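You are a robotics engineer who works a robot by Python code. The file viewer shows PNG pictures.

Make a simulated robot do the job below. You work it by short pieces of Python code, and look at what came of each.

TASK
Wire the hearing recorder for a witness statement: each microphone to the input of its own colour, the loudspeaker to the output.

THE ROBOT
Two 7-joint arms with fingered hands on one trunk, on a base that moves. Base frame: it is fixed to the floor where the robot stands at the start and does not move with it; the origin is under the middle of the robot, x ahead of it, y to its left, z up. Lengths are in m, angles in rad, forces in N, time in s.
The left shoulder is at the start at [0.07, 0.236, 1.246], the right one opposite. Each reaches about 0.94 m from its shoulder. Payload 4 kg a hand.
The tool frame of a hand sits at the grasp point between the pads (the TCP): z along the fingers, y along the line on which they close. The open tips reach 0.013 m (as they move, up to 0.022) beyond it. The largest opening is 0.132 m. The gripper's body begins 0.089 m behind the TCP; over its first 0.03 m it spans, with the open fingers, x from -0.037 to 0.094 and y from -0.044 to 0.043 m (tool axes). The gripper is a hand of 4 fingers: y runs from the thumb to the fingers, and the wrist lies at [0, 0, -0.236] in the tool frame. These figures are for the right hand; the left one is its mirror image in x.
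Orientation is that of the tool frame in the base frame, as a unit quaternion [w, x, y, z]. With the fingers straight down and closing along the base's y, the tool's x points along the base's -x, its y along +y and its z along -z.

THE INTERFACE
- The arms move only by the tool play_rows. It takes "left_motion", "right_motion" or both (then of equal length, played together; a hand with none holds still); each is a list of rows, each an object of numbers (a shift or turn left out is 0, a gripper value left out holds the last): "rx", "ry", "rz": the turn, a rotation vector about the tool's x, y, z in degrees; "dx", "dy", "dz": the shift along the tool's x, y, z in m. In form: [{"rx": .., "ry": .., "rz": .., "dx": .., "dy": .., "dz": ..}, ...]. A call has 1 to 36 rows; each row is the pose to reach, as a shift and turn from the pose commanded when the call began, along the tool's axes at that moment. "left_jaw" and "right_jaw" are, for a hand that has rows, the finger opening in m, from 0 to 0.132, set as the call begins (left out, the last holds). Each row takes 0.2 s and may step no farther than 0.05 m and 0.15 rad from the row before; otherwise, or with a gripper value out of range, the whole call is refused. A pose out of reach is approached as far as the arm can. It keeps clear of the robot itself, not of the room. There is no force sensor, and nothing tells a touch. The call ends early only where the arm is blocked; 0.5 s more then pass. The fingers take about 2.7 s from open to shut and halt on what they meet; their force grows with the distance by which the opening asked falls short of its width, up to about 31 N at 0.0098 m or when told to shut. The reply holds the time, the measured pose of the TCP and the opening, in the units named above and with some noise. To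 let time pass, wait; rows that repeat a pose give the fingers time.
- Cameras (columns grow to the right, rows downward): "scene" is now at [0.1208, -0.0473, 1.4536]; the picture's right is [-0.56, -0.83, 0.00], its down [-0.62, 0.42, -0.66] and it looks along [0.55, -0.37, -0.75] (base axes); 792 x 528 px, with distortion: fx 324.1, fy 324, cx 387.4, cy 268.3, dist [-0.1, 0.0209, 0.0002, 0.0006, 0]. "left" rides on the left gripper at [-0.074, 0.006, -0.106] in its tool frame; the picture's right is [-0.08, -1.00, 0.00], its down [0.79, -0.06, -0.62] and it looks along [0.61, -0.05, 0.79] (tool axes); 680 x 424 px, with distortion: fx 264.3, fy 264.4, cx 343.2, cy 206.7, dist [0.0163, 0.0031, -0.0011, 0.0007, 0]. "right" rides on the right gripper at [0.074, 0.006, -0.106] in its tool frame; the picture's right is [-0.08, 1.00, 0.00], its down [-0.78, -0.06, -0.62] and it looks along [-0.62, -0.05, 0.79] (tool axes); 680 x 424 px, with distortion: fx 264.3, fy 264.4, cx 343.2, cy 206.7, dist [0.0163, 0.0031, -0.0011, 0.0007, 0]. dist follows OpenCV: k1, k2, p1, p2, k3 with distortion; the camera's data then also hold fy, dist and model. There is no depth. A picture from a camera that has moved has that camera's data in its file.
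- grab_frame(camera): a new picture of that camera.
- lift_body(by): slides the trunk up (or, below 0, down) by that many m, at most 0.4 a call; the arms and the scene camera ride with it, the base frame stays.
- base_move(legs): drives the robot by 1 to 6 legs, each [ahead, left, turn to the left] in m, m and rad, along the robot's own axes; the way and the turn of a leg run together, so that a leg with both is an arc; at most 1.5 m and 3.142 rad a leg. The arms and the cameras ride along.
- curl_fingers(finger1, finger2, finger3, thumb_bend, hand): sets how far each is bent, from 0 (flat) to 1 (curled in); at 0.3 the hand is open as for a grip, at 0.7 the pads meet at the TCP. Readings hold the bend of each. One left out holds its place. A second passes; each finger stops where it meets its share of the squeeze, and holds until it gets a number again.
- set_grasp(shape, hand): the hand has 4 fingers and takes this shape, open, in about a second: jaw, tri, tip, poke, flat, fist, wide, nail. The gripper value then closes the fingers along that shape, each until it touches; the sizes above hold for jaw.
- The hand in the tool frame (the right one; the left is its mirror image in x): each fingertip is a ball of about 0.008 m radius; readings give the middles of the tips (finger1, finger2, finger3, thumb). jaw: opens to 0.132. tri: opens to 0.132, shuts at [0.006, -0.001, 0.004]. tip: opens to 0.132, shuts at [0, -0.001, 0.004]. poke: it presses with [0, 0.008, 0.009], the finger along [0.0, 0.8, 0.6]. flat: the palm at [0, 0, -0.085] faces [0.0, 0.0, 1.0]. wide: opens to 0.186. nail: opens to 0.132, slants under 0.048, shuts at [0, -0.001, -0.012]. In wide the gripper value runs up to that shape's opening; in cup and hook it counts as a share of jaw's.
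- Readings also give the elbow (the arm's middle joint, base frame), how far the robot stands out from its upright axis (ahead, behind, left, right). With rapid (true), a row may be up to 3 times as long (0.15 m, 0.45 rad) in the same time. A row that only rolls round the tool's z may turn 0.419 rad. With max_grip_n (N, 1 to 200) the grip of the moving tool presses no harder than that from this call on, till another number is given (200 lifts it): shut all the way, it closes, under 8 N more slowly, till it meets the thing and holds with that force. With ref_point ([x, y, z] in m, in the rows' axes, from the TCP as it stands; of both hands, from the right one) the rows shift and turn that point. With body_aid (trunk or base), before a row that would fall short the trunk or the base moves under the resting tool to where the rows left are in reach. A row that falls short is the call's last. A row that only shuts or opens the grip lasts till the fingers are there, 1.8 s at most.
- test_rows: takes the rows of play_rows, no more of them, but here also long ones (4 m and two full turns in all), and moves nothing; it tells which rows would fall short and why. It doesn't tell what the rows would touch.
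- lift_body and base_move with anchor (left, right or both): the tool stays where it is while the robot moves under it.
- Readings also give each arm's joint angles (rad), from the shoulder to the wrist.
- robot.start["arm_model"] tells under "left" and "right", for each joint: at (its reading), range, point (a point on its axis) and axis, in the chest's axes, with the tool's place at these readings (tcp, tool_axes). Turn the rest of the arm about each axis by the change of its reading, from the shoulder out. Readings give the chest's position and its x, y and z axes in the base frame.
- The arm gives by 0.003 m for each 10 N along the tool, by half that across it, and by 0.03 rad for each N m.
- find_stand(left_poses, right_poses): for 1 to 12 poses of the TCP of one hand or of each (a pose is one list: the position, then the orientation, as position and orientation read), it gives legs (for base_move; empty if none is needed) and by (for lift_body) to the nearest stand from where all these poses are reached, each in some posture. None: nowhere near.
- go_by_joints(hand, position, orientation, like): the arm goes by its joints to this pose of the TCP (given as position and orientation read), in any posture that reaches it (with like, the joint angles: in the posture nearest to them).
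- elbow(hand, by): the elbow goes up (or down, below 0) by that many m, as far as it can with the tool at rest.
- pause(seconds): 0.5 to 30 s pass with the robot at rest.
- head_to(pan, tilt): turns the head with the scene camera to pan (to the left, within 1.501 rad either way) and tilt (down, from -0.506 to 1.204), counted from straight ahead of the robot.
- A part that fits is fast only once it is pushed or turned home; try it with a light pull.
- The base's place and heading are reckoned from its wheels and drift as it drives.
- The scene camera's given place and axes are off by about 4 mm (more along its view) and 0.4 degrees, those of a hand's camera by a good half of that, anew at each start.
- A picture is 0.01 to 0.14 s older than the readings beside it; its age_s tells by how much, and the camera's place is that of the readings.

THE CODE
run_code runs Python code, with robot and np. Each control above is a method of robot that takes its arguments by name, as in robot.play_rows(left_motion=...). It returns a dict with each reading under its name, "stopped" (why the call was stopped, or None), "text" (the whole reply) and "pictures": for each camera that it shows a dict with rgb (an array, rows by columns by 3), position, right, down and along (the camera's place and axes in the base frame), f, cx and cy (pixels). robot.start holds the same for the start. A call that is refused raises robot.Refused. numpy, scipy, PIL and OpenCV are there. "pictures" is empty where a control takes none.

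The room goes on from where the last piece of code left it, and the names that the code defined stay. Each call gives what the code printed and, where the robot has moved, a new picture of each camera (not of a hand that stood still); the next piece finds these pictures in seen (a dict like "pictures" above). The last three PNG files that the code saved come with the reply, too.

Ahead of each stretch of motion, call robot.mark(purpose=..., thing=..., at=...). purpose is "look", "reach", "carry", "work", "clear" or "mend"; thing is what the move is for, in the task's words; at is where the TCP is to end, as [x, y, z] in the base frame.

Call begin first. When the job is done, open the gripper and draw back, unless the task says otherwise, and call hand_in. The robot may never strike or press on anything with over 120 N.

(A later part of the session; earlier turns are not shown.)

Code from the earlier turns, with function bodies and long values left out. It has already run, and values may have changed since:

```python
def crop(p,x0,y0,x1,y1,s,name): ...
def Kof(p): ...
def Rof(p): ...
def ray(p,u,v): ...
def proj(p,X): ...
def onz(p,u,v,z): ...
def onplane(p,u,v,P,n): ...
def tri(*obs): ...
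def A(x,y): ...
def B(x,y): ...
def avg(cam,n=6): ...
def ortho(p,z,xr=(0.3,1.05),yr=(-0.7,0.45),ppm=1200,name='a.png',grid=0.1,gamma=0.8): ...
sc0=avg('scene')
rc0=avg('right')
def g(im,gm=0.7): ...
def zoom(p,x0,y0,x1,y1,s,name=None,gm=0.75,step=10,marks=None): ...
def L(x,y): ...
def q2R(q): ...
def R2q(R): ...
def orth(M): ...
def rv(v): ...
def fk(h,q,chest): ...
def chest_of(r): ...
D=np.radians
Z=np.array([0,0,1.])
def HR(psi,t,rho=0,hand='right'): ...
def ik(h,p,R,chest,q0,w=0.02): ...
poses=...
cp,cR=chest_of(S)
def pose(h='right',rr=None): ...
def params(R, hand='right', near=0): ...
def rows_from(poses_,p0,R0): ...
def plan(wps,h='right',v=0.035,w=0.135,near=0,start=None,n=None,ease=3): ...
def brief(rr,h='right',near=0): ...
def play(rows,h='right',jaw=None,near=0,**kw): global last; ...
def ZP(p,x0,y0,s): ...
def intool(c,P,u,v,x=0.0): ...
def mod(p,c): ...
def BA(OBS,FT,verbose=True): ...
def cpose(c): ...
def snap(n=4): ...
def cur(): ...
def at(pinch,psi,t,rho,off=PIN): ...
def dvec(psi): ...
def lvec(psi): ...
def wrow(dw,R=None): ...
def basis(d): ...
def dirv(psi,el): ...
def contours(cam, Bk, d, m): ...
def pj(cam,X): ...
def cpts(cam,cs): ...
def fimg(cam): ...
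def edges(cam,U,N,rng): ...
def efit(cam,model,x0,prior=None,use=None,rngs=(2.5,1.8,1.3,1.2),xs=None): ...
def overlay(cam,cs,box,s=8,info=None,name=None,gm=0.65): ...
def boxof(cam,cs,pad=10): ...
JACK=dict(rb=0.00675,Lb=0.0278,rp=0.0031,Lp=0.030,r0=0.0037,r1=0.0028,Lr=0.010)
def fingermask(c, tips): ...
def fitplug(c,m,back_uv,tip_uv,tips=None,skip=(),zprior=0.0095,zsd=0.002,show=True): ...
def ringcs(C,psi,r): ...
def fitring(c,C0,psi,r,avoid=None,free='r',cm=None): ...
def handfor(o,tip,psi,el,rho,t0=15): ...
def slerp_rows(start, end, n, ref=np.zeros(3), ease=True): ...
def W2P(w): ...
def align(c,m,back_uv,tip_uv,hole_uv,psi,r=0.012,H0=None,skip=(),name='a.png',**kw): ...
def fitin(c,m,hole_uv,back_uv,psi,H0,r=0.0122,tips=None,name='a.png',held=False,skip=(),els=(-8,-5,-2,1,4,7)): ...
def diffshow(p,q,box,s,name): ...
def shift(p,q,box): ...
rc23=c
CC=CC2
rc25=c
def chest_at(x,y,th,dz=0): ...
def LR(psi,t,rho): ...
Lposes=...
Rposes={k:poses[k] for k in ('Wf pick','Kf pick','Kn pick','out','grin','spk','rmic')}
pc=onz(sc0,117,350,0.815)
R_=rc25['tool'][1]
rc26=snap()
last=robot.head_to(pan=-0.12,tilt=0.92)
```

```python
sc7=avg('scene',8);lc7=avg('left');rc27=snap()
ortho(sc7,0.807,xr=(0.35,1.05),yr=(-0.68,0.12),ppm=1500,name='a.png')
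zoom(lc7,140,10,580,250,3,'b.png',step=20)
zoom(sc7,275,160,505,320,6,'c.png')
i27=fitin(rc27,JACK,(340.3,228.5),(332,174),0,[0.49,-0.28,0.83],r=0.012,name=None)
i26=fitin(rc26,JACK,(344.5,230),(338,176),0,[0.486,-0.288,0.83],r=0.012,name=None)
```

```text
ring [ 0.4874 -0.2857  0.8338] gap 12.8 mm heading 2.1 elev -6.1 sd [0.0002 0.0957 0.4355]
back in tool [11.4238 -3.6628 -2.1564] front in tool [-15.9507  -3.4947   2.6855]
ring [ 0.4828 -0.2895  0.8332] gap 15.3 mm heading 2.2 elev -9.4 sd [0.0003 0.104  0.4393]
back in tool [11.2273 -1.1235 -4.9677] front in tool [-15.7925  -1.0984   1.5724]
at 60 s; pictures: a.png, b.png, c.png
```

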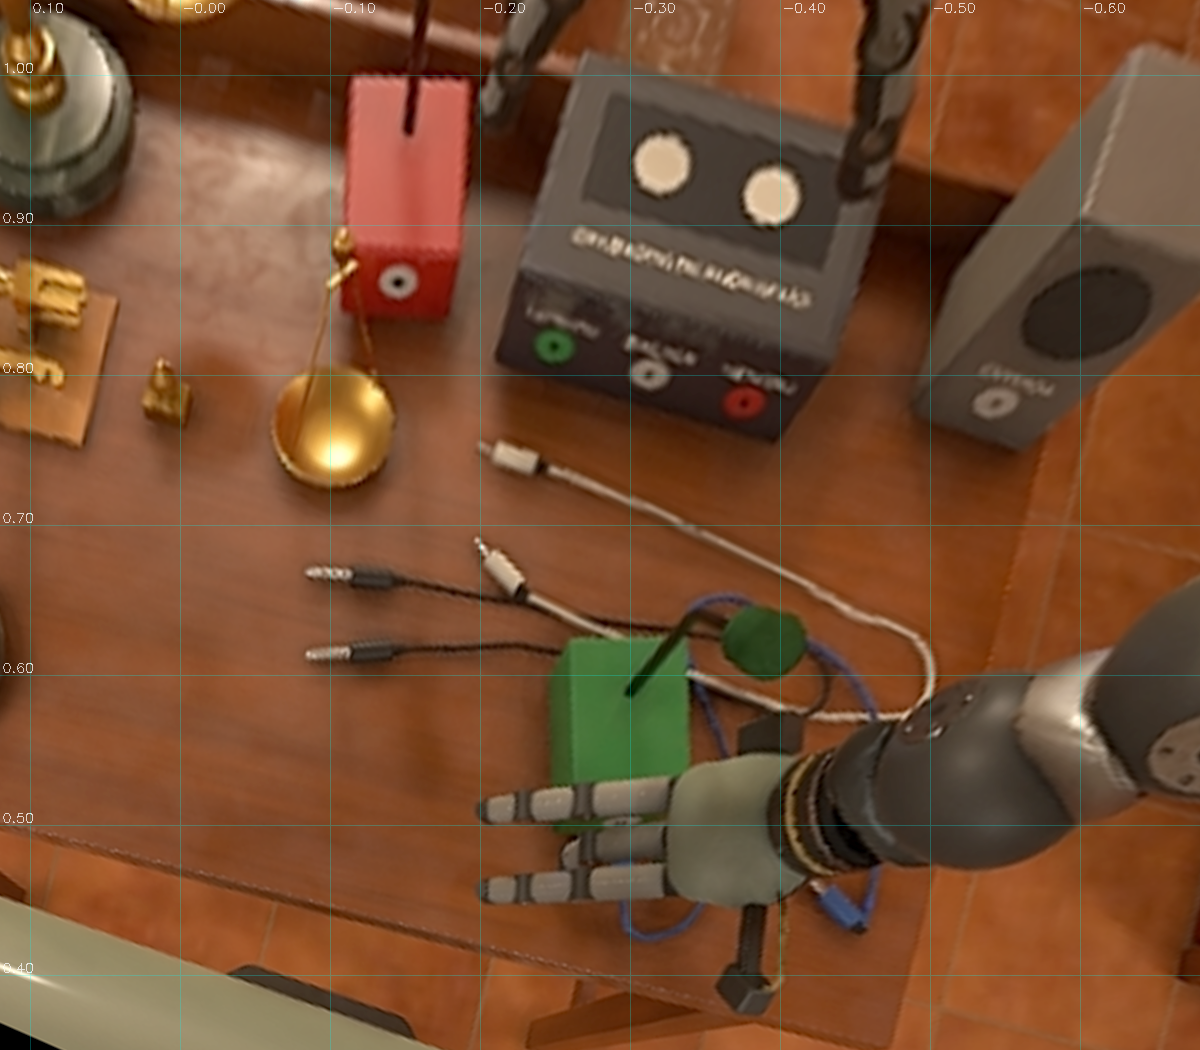

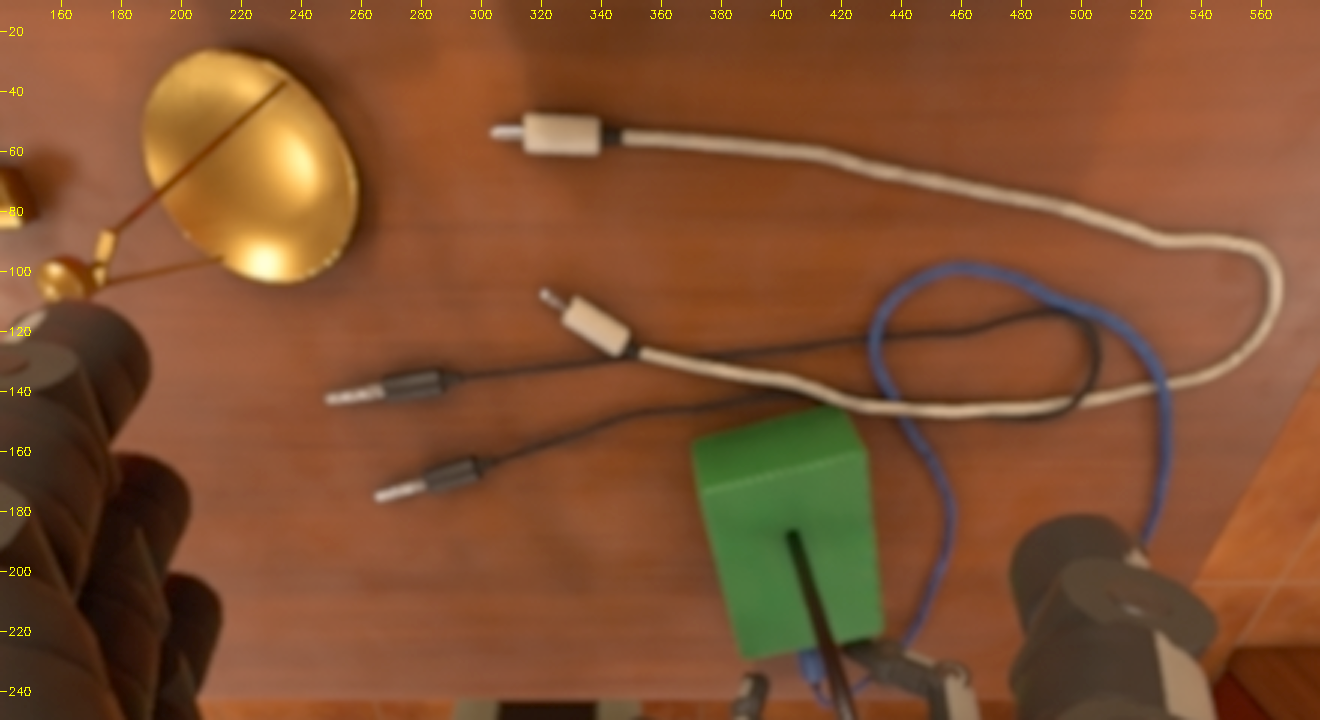

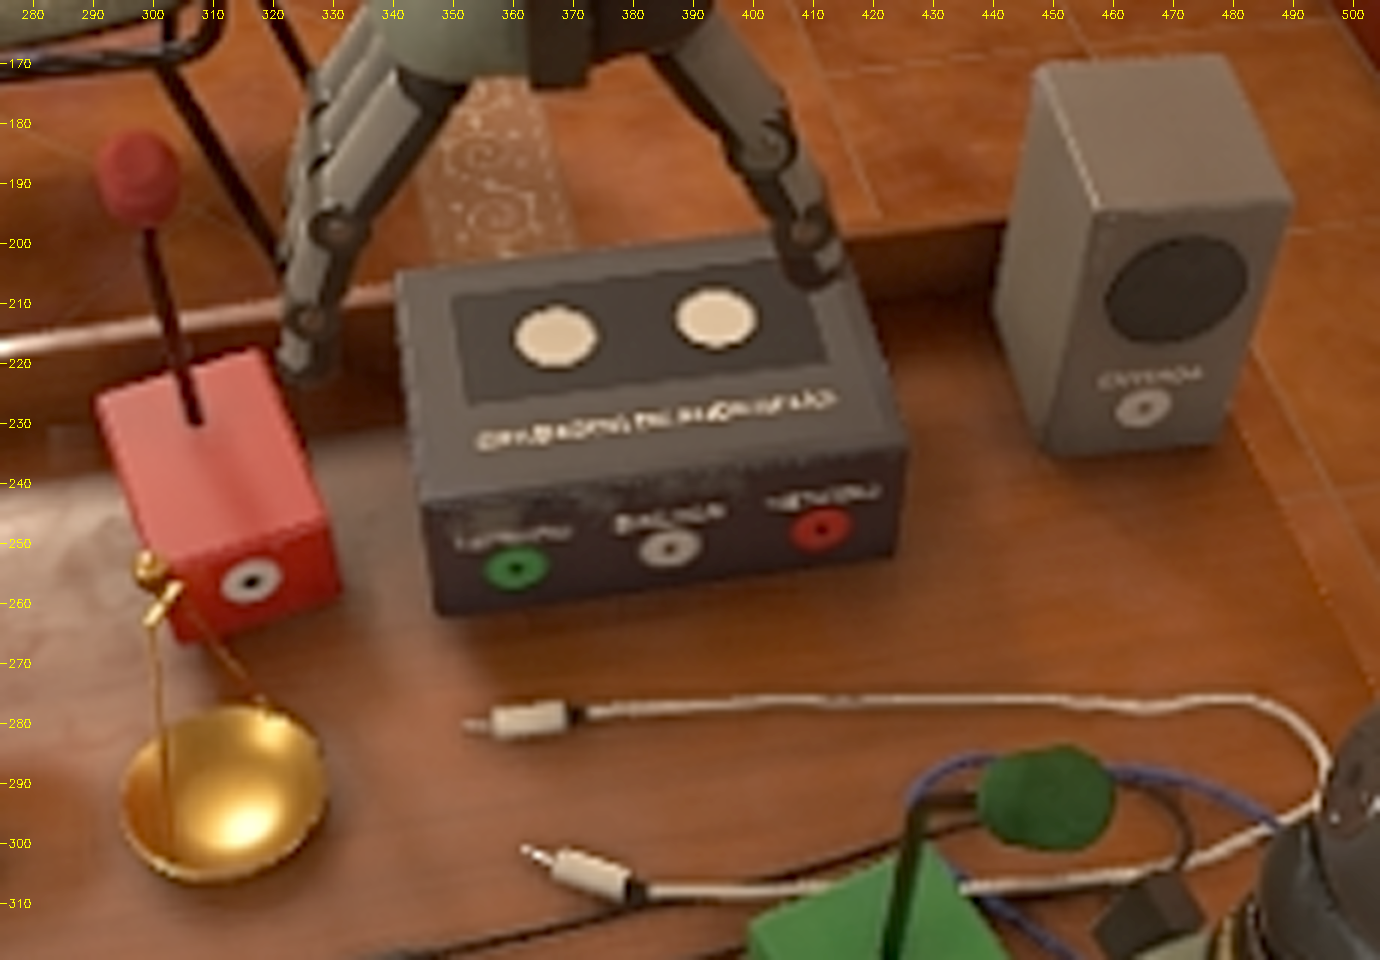

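```python
l7=ZP(lc7,140,10,3);s7=ZP(sc7,275,160,6)
for n,uv,z in (('rear bot L',(692,441),0.801),('rear bot R',(840,403),0.801),('rear top L',(703,494),0.853),('rear top R',(865,452),0.853),('front top L',(745,660),0.853),('front top R',(885,632),0.853),('neck',(792,535),0.853)): print(n,onz(*l7(*uv),z))
print('pan top ball',tri(l7(62,278),s7(150,570)),'bar ends',tri(l7(110,232),s7(178,588)),tri(l7(98,282),s7(150,622)))
print('string feet',tri(l7(287,80),s7(270,708)),tri(l7(222,258),s7(168,850)))
print('white far tip',tri(l7(490,131),s7(462,726)),'white near tip',tri(l7(541,291),s7(522,848)))
rows,ps=plan([[0.675,-0.285,0.93,176,10,12],[0.645,-0.293,0.855,181,12,15]],h='left',near=160,v=0.025)
print(len(rows),robot.test_rows(left_motion=rows)['text'])
```

```text
rear bot L [ 0.596  -0.2469  0.801 ]
rear bot R [ 0.5979 -0.321   0.801 ]
rear top L [ 0.5961 -0.2478  0.853 ]
rear top R [ 0.5991 -0.3204  0.853 ]
front top L [ 0.4885 -0.2508  0.853 ]
front top R [ 0.49   -0.3242  0.853 ]
neck [ 0.5632 -0.2845  0.853 ]
pan top ball (array([ 0.7616, -0.1007,  0.9491]), [0.0019, 0.0019]) bar ends (array([ 0.7665, -0.1079,  0.9301]), [0.0019, 0.0019]) (array([ 0.7561, -0.0954,  0.93  ]), [0.0012, 0.0012])
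string feet (array([ 0.7864, -0.1307,  0.8188]), [0.0005, 0.0005]) (array([ 0.738 , -0.0748,  0.8224]), [0.001, 0.001])
white far tip (array([ 0.7515, -0.1967,  0.8103]), [0.0005, 0.0005]) white near tip (array([ 0.689 , -0.1966,  0.81  ]), [0.0003, 0.0003])
13 every row is in reach
left fingertips at the last pose, as now bent (base frame): [[0.666, -0.222, 0.828], [0.643, -0.222, 0.832], [0.621, -0.221, 0.837], [0.646, -0.366, 0.872]]
at 60 s; pictures: scene
```

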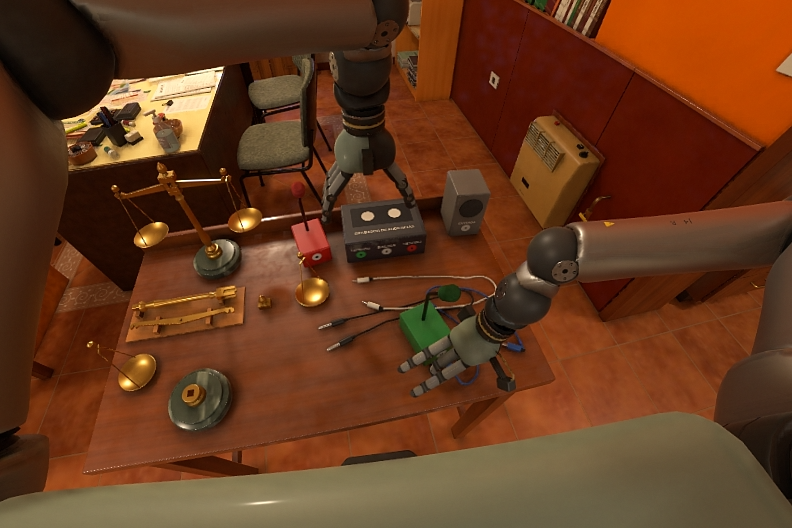

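```python
def ringtool(c,uv,psi,H0,r=0.012):
    cm=mod(c,CC);C0=onplane(cm,*uv,H0,dvec(psi))
    C,ri=fitring(c,C0,psi,r,dict(Bk=C0-0.04*dvec(psi),tip=C0));p,R=c['tool'];return R.T@(C-p),C
t23,_=ringtool(rc23,(345.5,226.5),0,[0.478,-0.288,0.833]);t27,C27=ringtool(rc27,(340.3,228.5),1,[0.487,-0.285,0.833]);print(t23*1000,t27*1000)
dR=t27-t23
Rl=HR(181.5,12,15,'left');f3=np.array([0.0225,0.013,0.005])
pl=np.array([0.597+0.008+0.006,-0.285,0.838])-Rl@f3;print(pl)
rowsL,ps=plan([[pl[0]+0.025,pl[1]+0.008,0.93,176,10,12],list(pl)+[181.5,12,15]],h='left',near=160,v=0.022)
n=len(rowsL);rowsR=[dict(dx=float(dR[0]*min(1,(k+1)/3)),dy=float(dR[1]*min(1,(k+1)/3)),dz=float(dR[2]*min(1,(k+1)/3))) for k in range(n)]
robot.mark(purpose='reach',thing='green microphone, to steady it',at=[float(x) for x in pl])
last=robot.play_rows(left_motion=rowsL,right_motion=rowsR,left_jaw=0.012,right_jaw=0.021);brief(last);brief(last,'left',180)
lc28=avg('left');rc28=snap();diffshow(rc23,rc28,(290,130,400,260),6,'a.png')
```

```text
[-27.767    0.1863   5.0156] [-28.6677  -3.4315   5.029 ]
[ 0.6344 -0.2969  0.8416]
t 63.6 stopped None right [ 0.4604 -0.289   0.8359] [-0.1  3.6 18. ] w 0.0203 q [1.593, 1.007, -2.033, 2.36, -0.942, -0.169, 0.911] elbow [0.2939, -0.604, 1.2301] chest [0.2019, -0.0306, 1.2393]
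  tips [[0.0228, 0.1031, -0.0132], [0.0002, 0.0195, 0.0055], [-0.0237, 0.1037, -0.0124], [0.0, -0.0196, 0.0033]] [0.01, 0.63, 0.01, 0.64]
t 63.6 stopped None left [ 0.6346 -0.297   0.8449] [181.2  12.1  14.9] w 0.0108 q [1.587, 0.079, -1.915, 1.422, -0.944, 0.234, -1.422] elbow [0.6701, 0.0567, 1.2334] chest [0.2019, -0.0306, 1.2393]
  tips [[-0.0229, 0.014, 0.0058], [-0.0005, 0.0149, 0.0054], [0.0231, 0.0139, 0.0061], [-0.0001, -0.0149, 0.0043]] [0.66, 0.67, 0.66, 0.67]
at 64 s; pictures: scene, right, left, a.png
```

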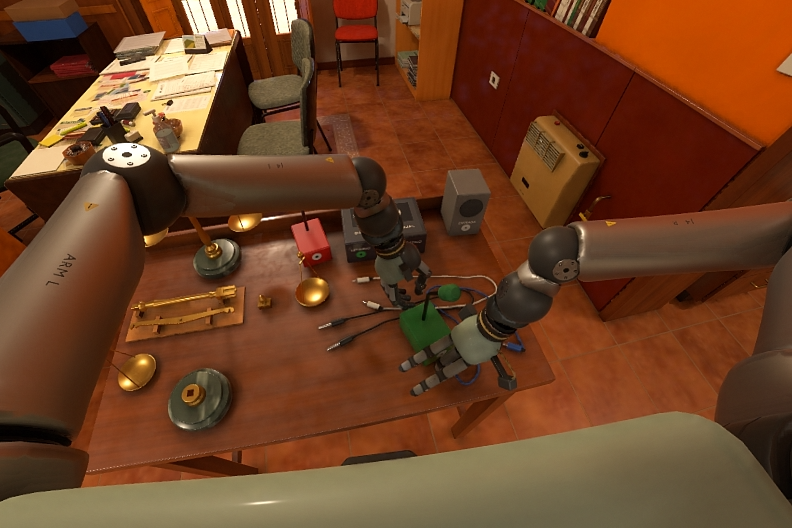

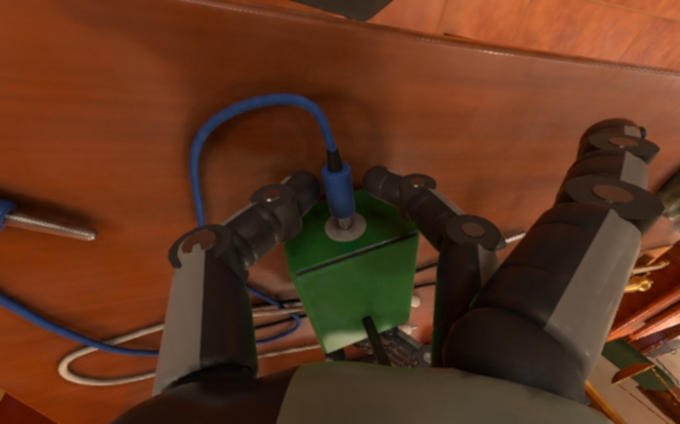

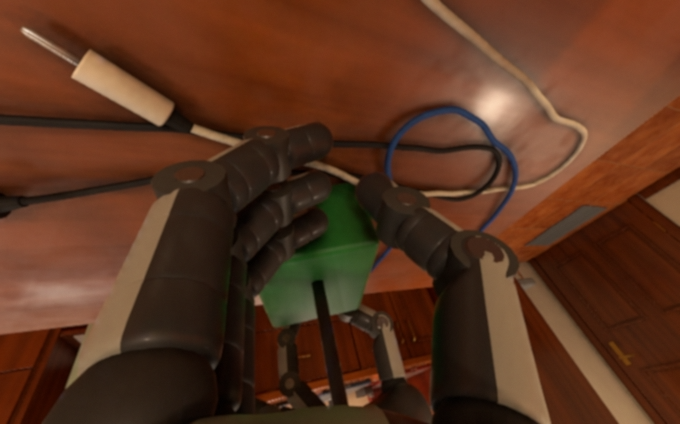

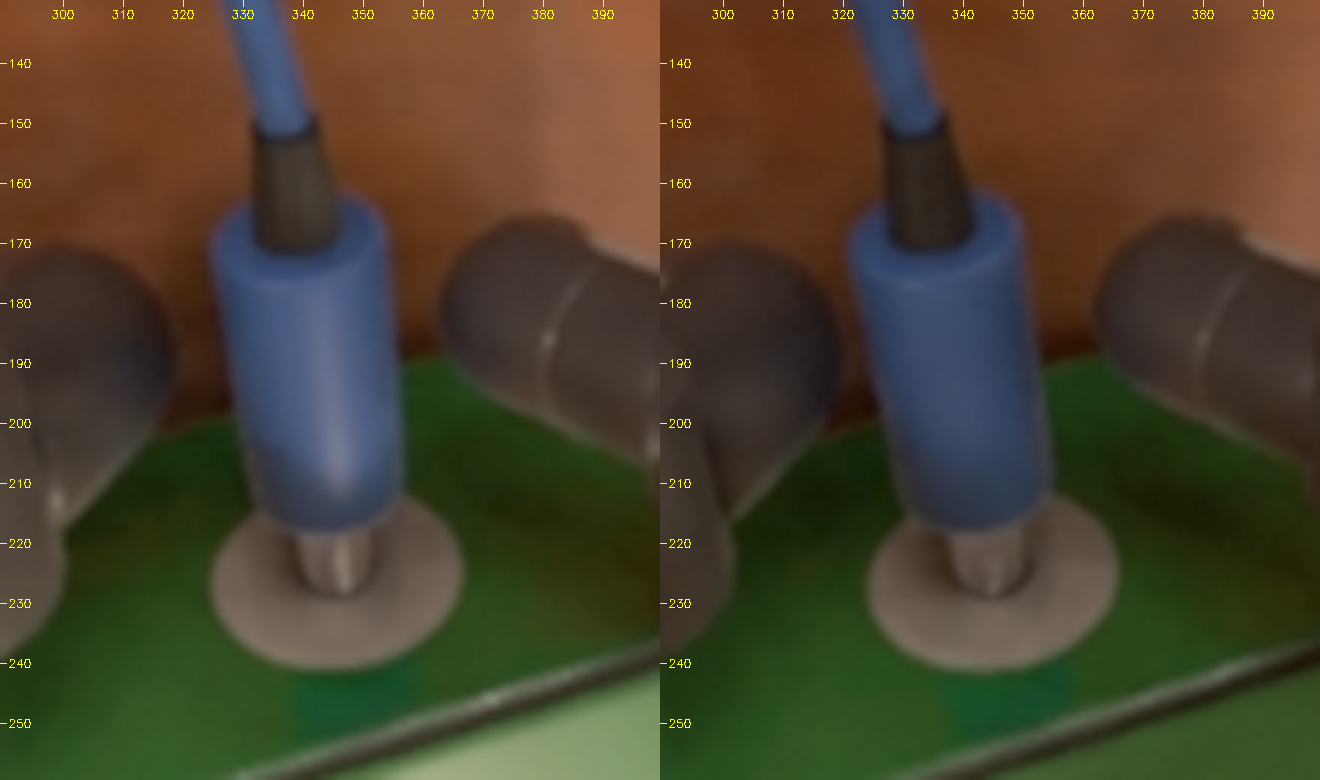

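```python
play([dict(dx=0.0)],jaw=0.0,max_grip_n=28)
robot.mark(purpose='work',thing='plug of the blue lead into the green microphone',at=[0.46,-0.289,0.836])
def both(dl,dr,n):
    global last
    RL=pose('left')[1];RR=pose()[1]
    last=robot.play_rows(left_motion=[wrow(np.array(dl)*(k+1)/n,RL) for k in range(n)],right_motion=[wrow(np.array(dr)*(k+1)/n,RR) for k in range(n)])
    brief(last);brief(last,'left',180)
rc29=snap()
both([-0.016,0,-0.002],[0.002,0,0],6)
rc30=snap();diffshow(rc29,rc30,(290,130,400,260),6,'a.png')
```

```text
t 64.9 stopped None right [ 0.46   -0.2876  0.8362] [-0.1  3.6 18. ] w 0.0099 q [1.592, 1.007, -2.033, 2.36, -0.942, -0.169, 0.911] elbow [0.296, -0.6052, 1.229] chest [0.202, -0.0307, 1.2393]
  tips [[0.0228, 0.0952, -0.0058], [-0.0005, 0.0109, 0.006], [-0.0234, 0.0941, -0.0051], [0.0001, -0.0132, 0.0032]] [0.09, 0.69, 0.1, 0.66]
  > right joints allow a turn about the tool's z of: [2.094, -3.84]
t 66.5 stopped None right [ 0.4583 -0.2873  0.8348] [-0.2  3.  17.9] w 0.0099 q [1.592, 1.007, -2.033, 2.361, -0.948, -0.166, 0.915] elbow [0.296, -0.6052, 1.229] chest [0.2032, -0.0314, 1.2401]
  tips [[0.0227, 0.0784, 0.0021], [-0.0005, 0.0109, 0.006], [-0.0231, 0.0769, 0.0035], [0.0001, -0.0132, 0.0032]] [0.27, 0.69, 0.27, 0.66]
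t 66.5 stopped None left [ 0.6276 -0.2952  0.8434] [181.4  11.3  15.1] w 0.0115 q [1.583, 0.091, -1.906, 1.468, -0.942, 0.19, -1.393] elbow [0.6708, 0.0595, 1.2309] chest [0.2032, -0.0314, 1.2401]
  tips [[-0.0229, 0.014, 0.0058], [-0.0005, 0.0149, 0.0054], [0.0229, 0.0128, 0.0055], [-0.0001, -0.0149, 0.0043]] [0.66, 0.67, 0.67, 0.67]
at 67 s; pictures: scene, right, left, a.png
```

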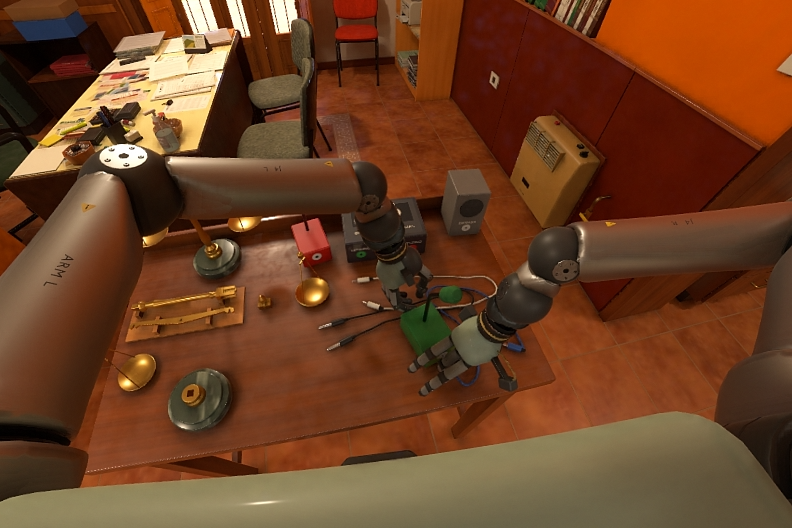

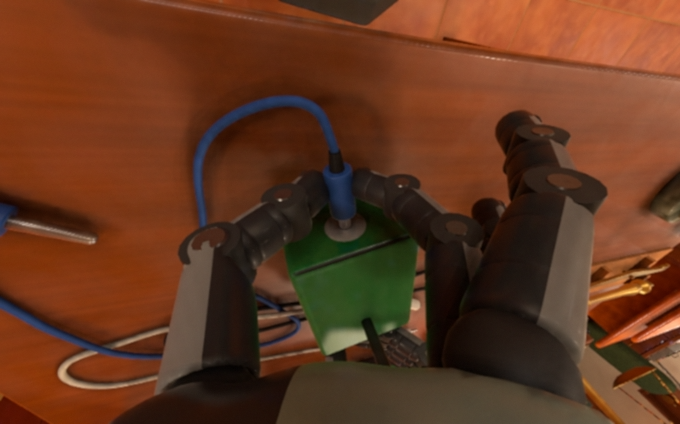

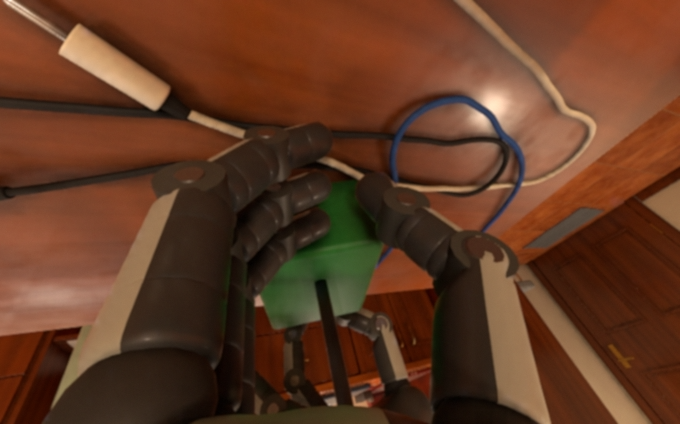

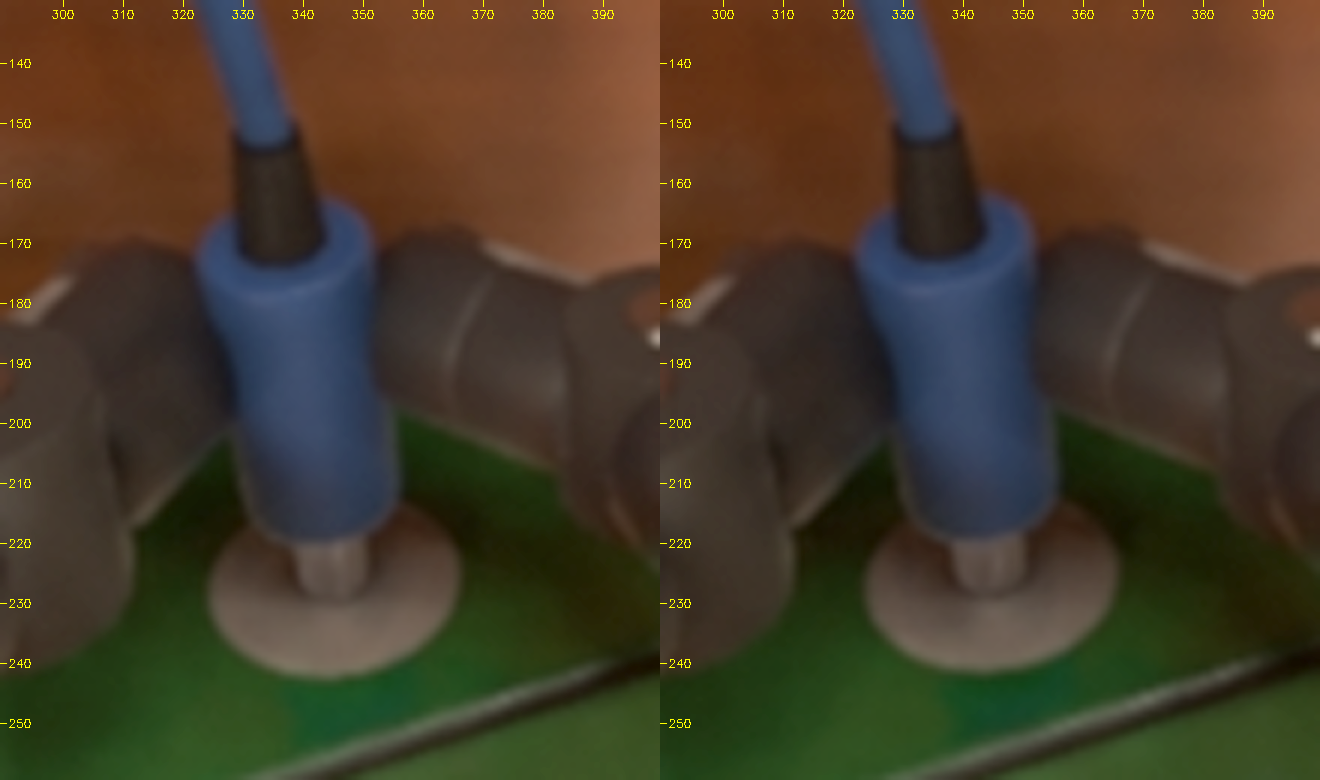

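```python
both([0.002,0,0],[0.0035,0.0006,0.0005],3)
rc31=snap();diffshow(rc30,rc31,(290,130,400,260),6,'a.png')
```

```text
t 67.6 stopped None right [ 0.4595 -0.2869  0.8349] [-0.2  3.  18. ] w 0.0099 q [1.592, 1.0, -2.032, 2.353, -0.948, -0.159, 0.913] elbow [0.2994, -0.6053, 1.2293] chest [0.2011, -0.0318, 1.2404]
  tips [[0.0227, 0.0784, 0.0021], [-0.0005, 0.0109, 0.006], [-0.0231, 0.0769, 0.0035], [0.0001, -0.0132, 0.0032]] [0.27, 0.69, 0.27, 0.66]
t 67.6 stopped None left [ 0.6277 -0.2955  0.8437] [181.4  11.4  15.2] w 0.0115 q [1.583, 0.089, -1.908, 1.464, -0.941, 0.195, -1.396] elbow [0.674, 0.0596, 1.2343] chest [0.2011, -0.0318, 1.2404]
  tips [[-0.0229, 0.014, 0.0058], [-0.0005, 0.0149, 0.0054], [0.0229, 0.0128, 0.0055], [-0.0001, -0.0149, 0.0043]] [0.66, 0.67, 0.67, 0.67]
at 68 s; pictures: scene, a.png
```

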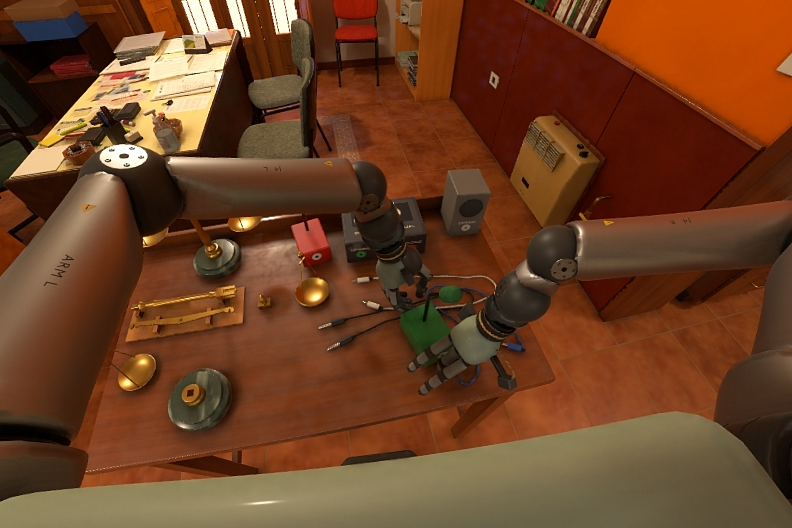

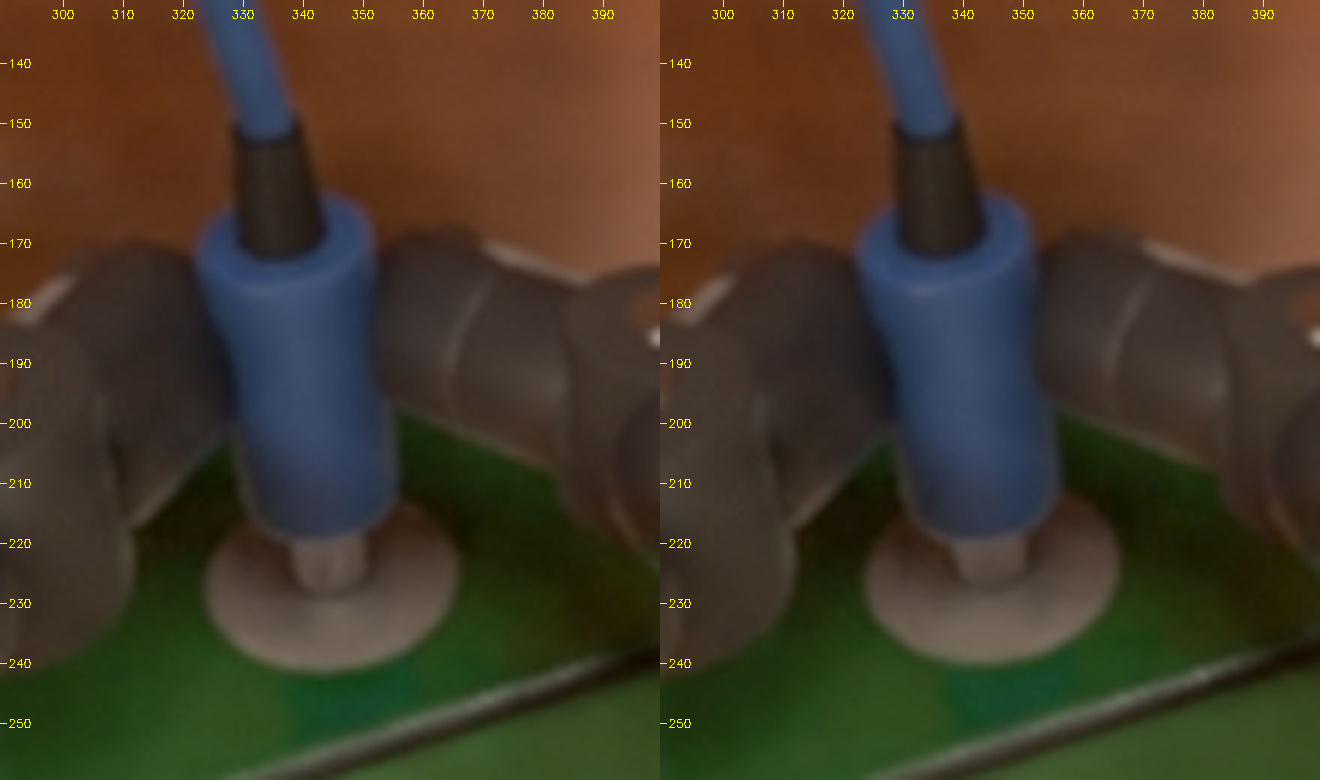

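```python
both([0.0,0,0],[0.003,0,0],2)
rc32=snap();diffshow(rc31,rc32,(290,130,400,260),6,'a.png')
```

```text
t 68.4 stopped None right [ 0.4624 -0.287   0.8354] [-0.2  3.  18. ] w 0.0099 q [1.592, 0.995, -2.028, 2.346, -0.948, -0.155, 0.915] elbow [0.2992, -0.6038, 1.2323] chest [0.2014, -0.0319, 1.2404]
  tips [[0.0227, 0.0784, 0.0021], [-0.0005, 0.0109, 0.006], [-0.0231, 0.0769, 0.0035], [0.0001, -0.0132, 0.0032]] [0.27, 0.69, 0.27, 0.66]
t 68.4 stopped None left [ 0.6283 -0.2958  0.8432] [181.5  11.6  15.1] w 0.0109 q [1.583, 0.089, -1.908, 1.463, -0.941, 0.197, -1.396] elbow [0.674, 0.0596, 1.2343] chest [0.2014, -0.0319, 1.2404]
  tips [[-0.0229, 0.014, 0.0058], [-0.0005, 0.0149, 0.0054], [0.0229, 0.0128, 0.0055], [-0.0001, -0.0149, 0.0043]] [0.66, 0.67, 0.67, 0.67]
at 68 s; pictures: scene, right, a.png
```

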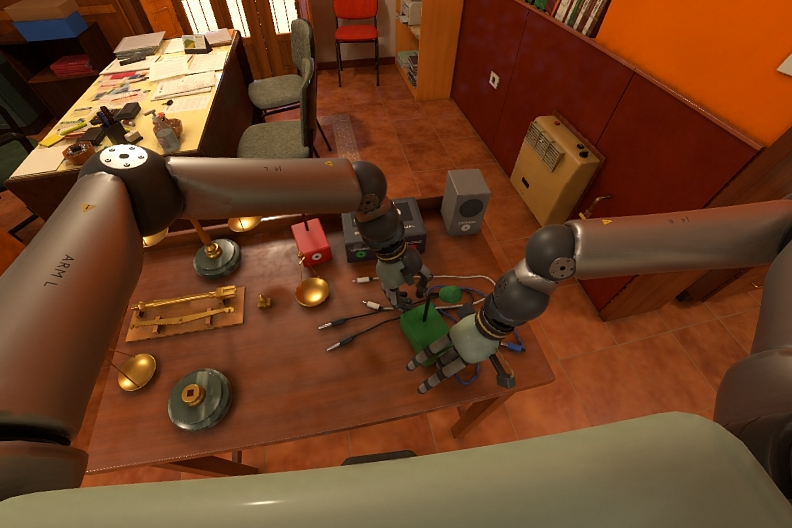

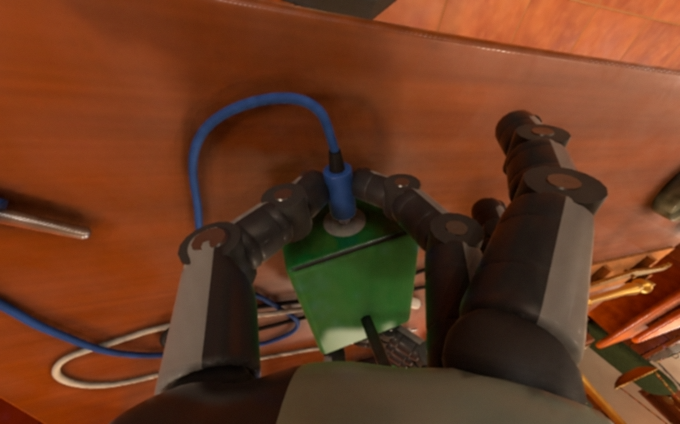

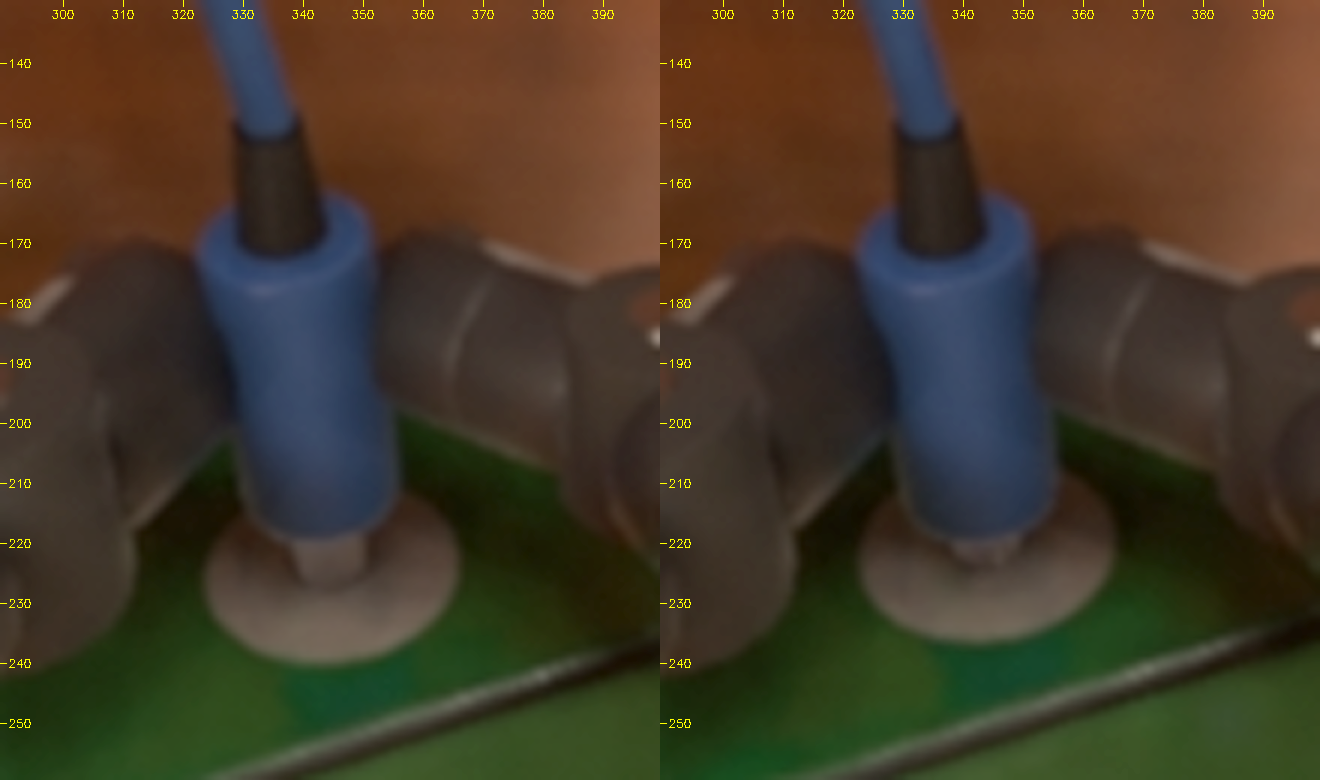

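```python
both([0.0,0,0],[0.008,0,0],4)
rc33=snap();diffshow(rc32,rc33,(290,130,400,260),6,'a.png')
print(ringtool(rc32,(343.5,222),1,[0.487,-0.285,0.833])[0]*1000)
```

```text
t 69.4 stopped None right [ 0.4705 -0.2855  0.8362] [-0.2  3.  18. ] w 0.0098 q [1.59, 0.977, -2.019, 2.325, -0.949, -0.141, 0.915] elbow [0.3044, -0.6033, 1.2299] chest [0.2013, -0.032, 1.2404]
  tips [[0.0227, 0.0784, 0.0021], [-0.0005, 0.0109, 0.006], [-0.0231, 0.0769, 0.0035], [0.0001, -0.0132, 0.0032]] [0.27, 0.69, 0.27, 0.66]
t 69.4 stopped None left [ 0.6284 -0.296   0.8436] [181.5  11.6  15.1] w 0.0112 q [1.583, 0.089, -1.906, 1.463, -0.941, 0.197, -1.396] elbow [0.673, 0.0582, 1.2345] chest [0.2013, -0.032, 1.2404]
  tips [[-0.0229, 0.014, 0.0058], [-0.0005, 0.0149, 0.0054], [0.0235, 0.0138, 0.0045], [-0.0001, -0.0149, 0.0043]] [0.66, 0.67, 0.67, 0.67]
[-23.2375  -0.4395   3.8551]
at 69 s; pictures: scene, right, a.png
```

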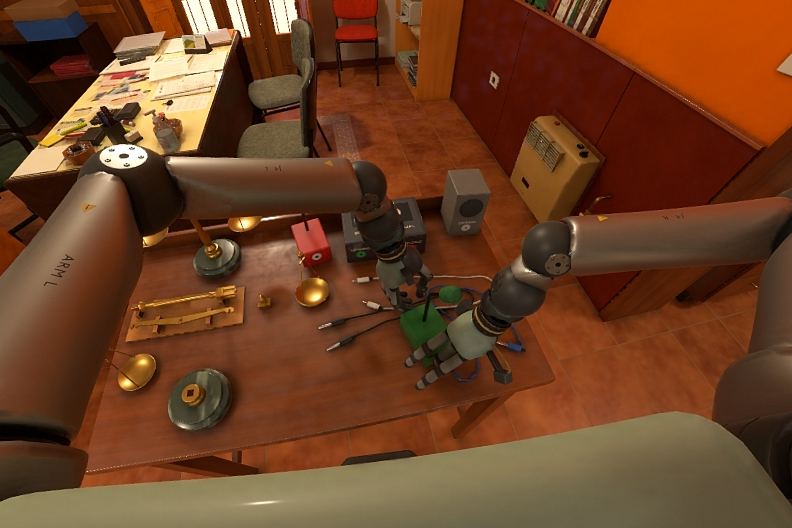

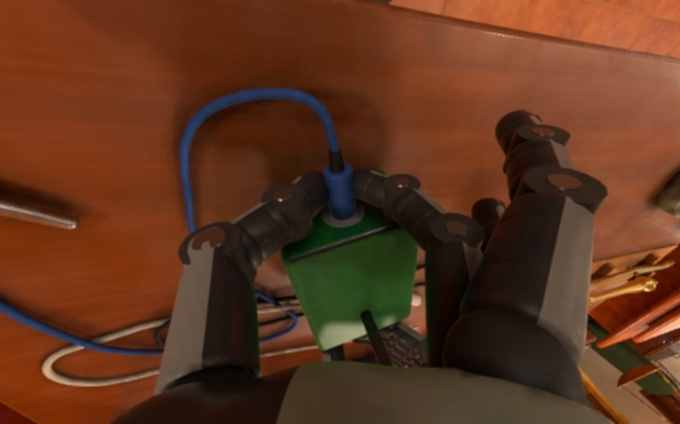

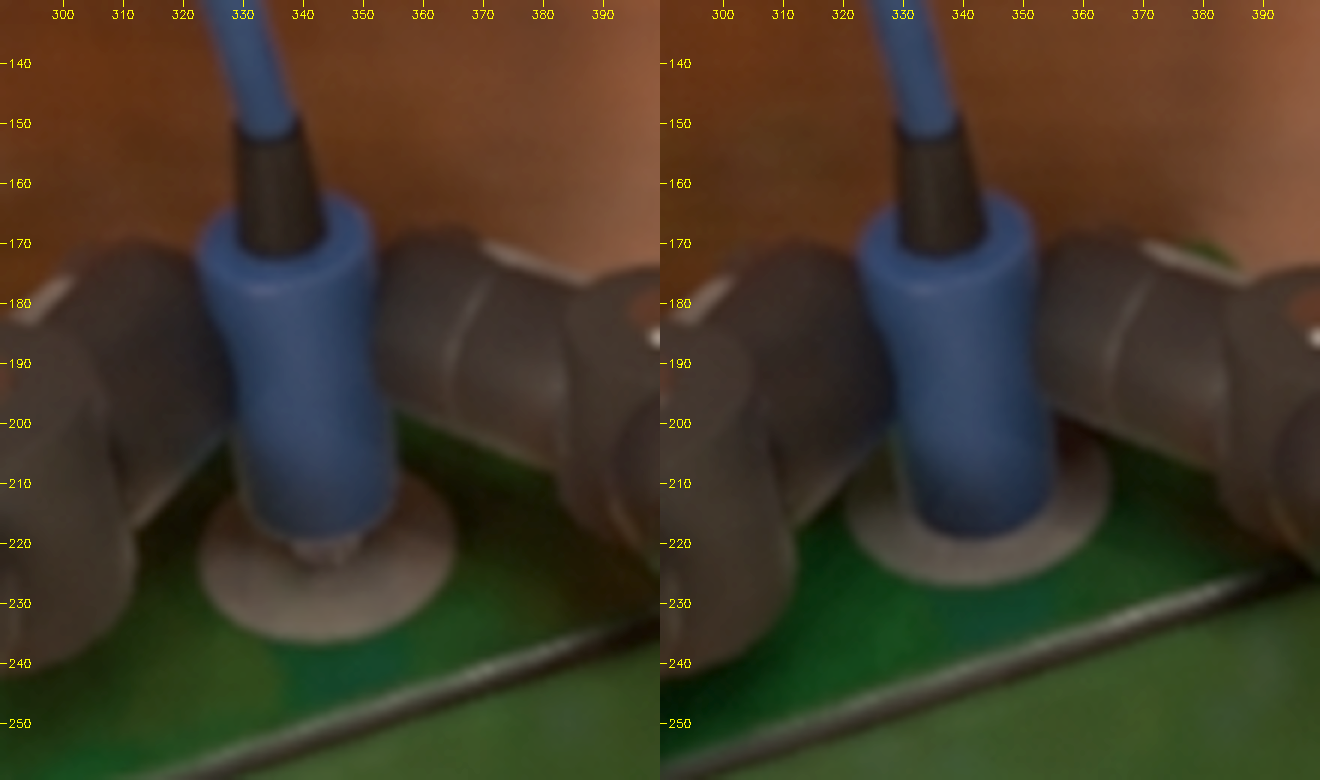

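```python
both([0.0,0,0],[0.002,0,0],1)
rc34=snap();diffshow(rc33,rc34,(305,150,385,240),8,'a.png')
print(shift(rc33,rc34,(310,221,375,250)),shift(rc33,rc34,(322,150,352,180)))
```

```text
t 70.1 stopped None right [ 0.4707 -0.2856  0.8363] [-0.3  2.7 18. ] w 0.0098 q [1.59, 0.977, -2.019, 2.321, -0.951, -0.138, 0.915] elbow [0.3044, -0.6033, 1.2299] chest [0.2008, -0.0319, 1.2404]
  tips [[0.0227, 0.0784, 0.0021], [-0.0005, 0.0109, 0.006], [-0.0231, 0.0769, 0.0035], [0.0001, -0.0132, 0.0032]] [0.27, 0.69, 0.27, 0.66]
t 70.1 stopped None left [ 0.6284 -0.296   0.8436] [181.5  11.4  15.2] w 0.0113 q [1.583, 0.089, -1.906, 1.463, -0.941, 0.197, -1.396] elbow [0.6704, 0.0597, 1.2339] chest [0.2008, -0.0319, 1.2404]
  tips [[-0.0229, 0.014, 0.0058], [-0.0005, 0.0149, 0.0054], [0.0235, 0.0138, 0.0045], [-0.0001, -0.0149, 0.0043]] [0.66, 0.67, 0.67, 0.67]
[-0.04 -0.67] [-0.01 -0.47]
at 70 s; pictures: scene, a.png
```

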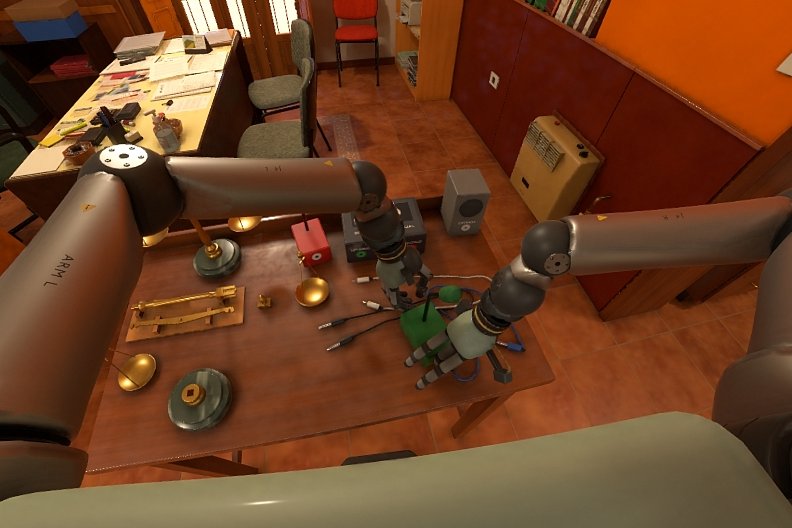

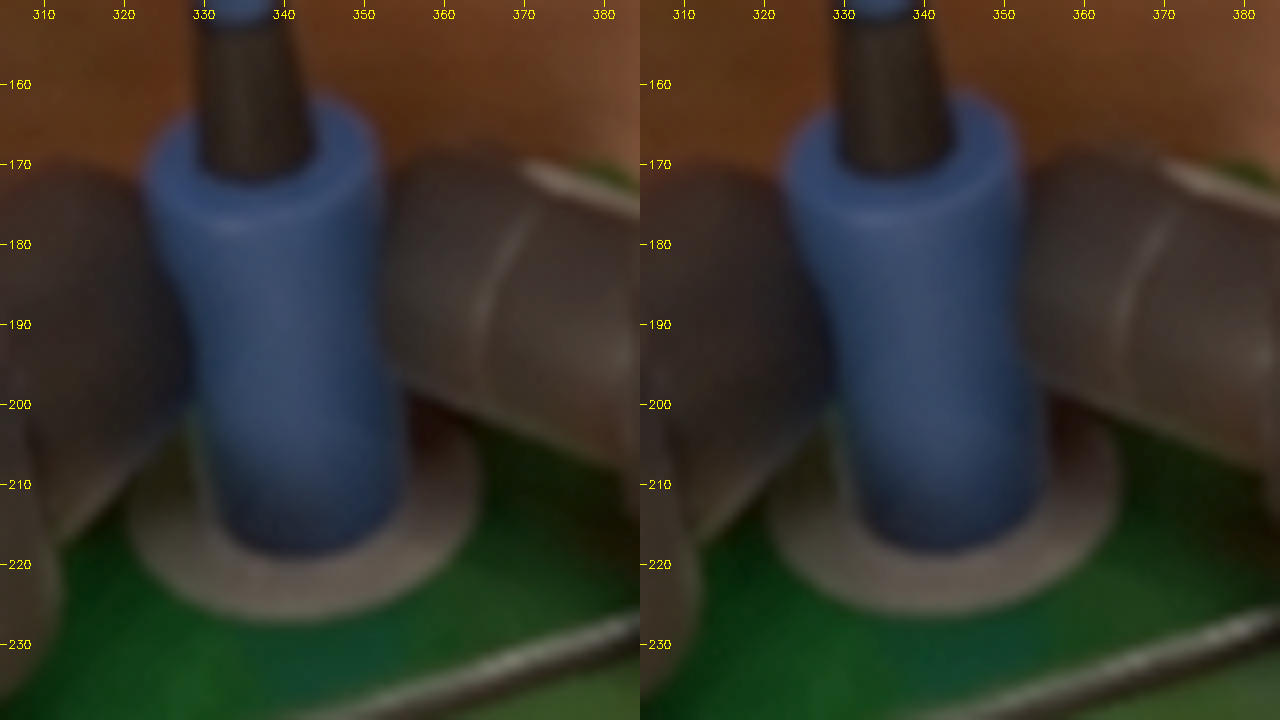

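```python
both([0.010,0,0.002],[-0.0095,0,0],4)
rc35=snap();diffshow(rc34,rc35,(305,150,385,240),8,'a.png')
print(shift(rc34,rc35,(310,221,375,250)),shift(rc34,rc35,(322,150,352,180)))
for n,uv,z in (('rec top BL',(397,273),0.881),('rec top FL',(420,502),0.881),('rec top FR',(908,440),0.881),('rec bot FL',(437,617),0.801),('rec bot FR',(897,557),0.801),
 ('rail foot',(50,432),0.801),('rail foot',(370,395),0.801),('rail foot',(890,318),0.801),('rail foot',(985,300),0.801),('rail top in',(50,352),0.85),('rail top in',(370,305),0.85),('rail top in',(950,230),0.85),
 ('rm top BL',(97,398),0.853),('rm top BR',(257,350),0.853),('rm top FR',(330,512),0.853),('rm bot FL',(178,647),0.801),('rm bot FR',(343,600),0.801),('rm sock',(252,581),0.832),('rm neck',(195,420),0.853),
 ('grin',(517,567),0.832),('out',(670,549),0.832),('redin',(821,528),0.832),('spk',(1143,408),0.832),('spk bot FL',(1045,458),0.801),('spk bot FR',(1218,443),0.801),('spk bot BL',(995,310),0.801),('spk top FL',(1092,213),0.941),('spk top FR',(1292,200),0.941),('spk top BL',(1038,63),0.941),('spk top BR',(1222,55),0.941)):
    print(n,onz(*s7(*uv),z))
```

```text
t 72.1 stopped None right [ 0.4699 -0.2872  0.8369] [-0.3  3.4 18. ] w 0.0097 q [1.588, 0.99, -2.016, 2.337, -0.948, -0.155, 0.915] elbow [0.3011, -0.6032, 1.2311] chest [0.2015, -0.0321, 1.2404]
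  tips [[0.0227, 0.0784, 0.0021], [-0.0005, 0.0109, 0.006], [-0.0231, 0.0769, 0.0035], [0.0001, -0.0132, 0.0032]] [0.27, 0.69, 0.27, 0.66]
t 72.1 stopped None left [ 0.6314 -0.2954  0.8427] [181.7  12.   14.8] w 0.0112 q [1.583, 0.084, -1.908, 1.443, -0.944, 0.216, -1.405] elbow [0.6697, 0.062, 1.2355] chest [0.2015, -0.0321, 1.2404]
  tips [[-0.0229, 0.014, 0.0058], [-0.0005, 0.0149, 0.0054], [0.0224, 0.0156, 0.0063], [-0.0001, -0.0149, 0.0043]] [0.66, 0.67, 0.66, 0.67]
[0.16 0.22] [-0.04  0.64]
rec top BL [ 0.9342 -0.2479  0.881 ]
rec top FL [ 0.8076 -0.2093  0.881 ]
rec top FR [ 0.7534 -0.3948  0.881 ]
rec bot FL [ 0.8141 -0.2104  0.801 ]
rec bot FR [ 0.7578 -0.4005  0.801 ]
rail foot [ 0.9931 -0.0899  0.801 ]
rail foot [ 0.9493 -0.2307  0.801 ]
rail foot [ 0.8885 -0.472   0.801 ]
rail foot [ 0.8795 -0.5197  0.801 ]
rail top in [ 0.9893 -0.1016  0.85  ]
rail top in [ 0.9538 -0.2388  0.85  ]
rail top in [ 0.8839 -0.4965  0.85  ]
rm top BL [ 0.9489 -0.1127  0.853 ]
rm top BR [ 0.9459 -0.1839  0.853 ]
rm top FR [ 0.8431 -0.1809  0.853 ]
rm bot FL [ 0.847  -0.1069  0.801 ]
rm bot FR [ 0.8402 -0.1779  0.801 ]
rm sock [ 0.8407 -0.1431  0.832 ]
rm neck [ 0.9173 -0.1469  0.853 ]
grin [ 0.7998 -0.2432  0.832 ]
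out [ 0.7811 -0.3034  0.832 ]
redin [ 0.7639 -0.3645  0.832 ]
spk [ 0.7632 -0.525   0.832 ]
spk bot FL [ 0.779  -0.4895  0.801 ]
spk bot FR [ 0.7525 -0.566   0.801 ]
spk bot BL [ 0.8714 -0.5204  0.801 ]
spk top FL [ 0.7815 -0.4889  0.941 ]
spk top FR [ 0.754  -0.5667  0.941 ]
spk top BL [ 0.8737 -0.5229  0.941 ]
spk top BR [ 0.845  -0.5987  0.941 ]
at 72 s; pictures: scene, a.png
```

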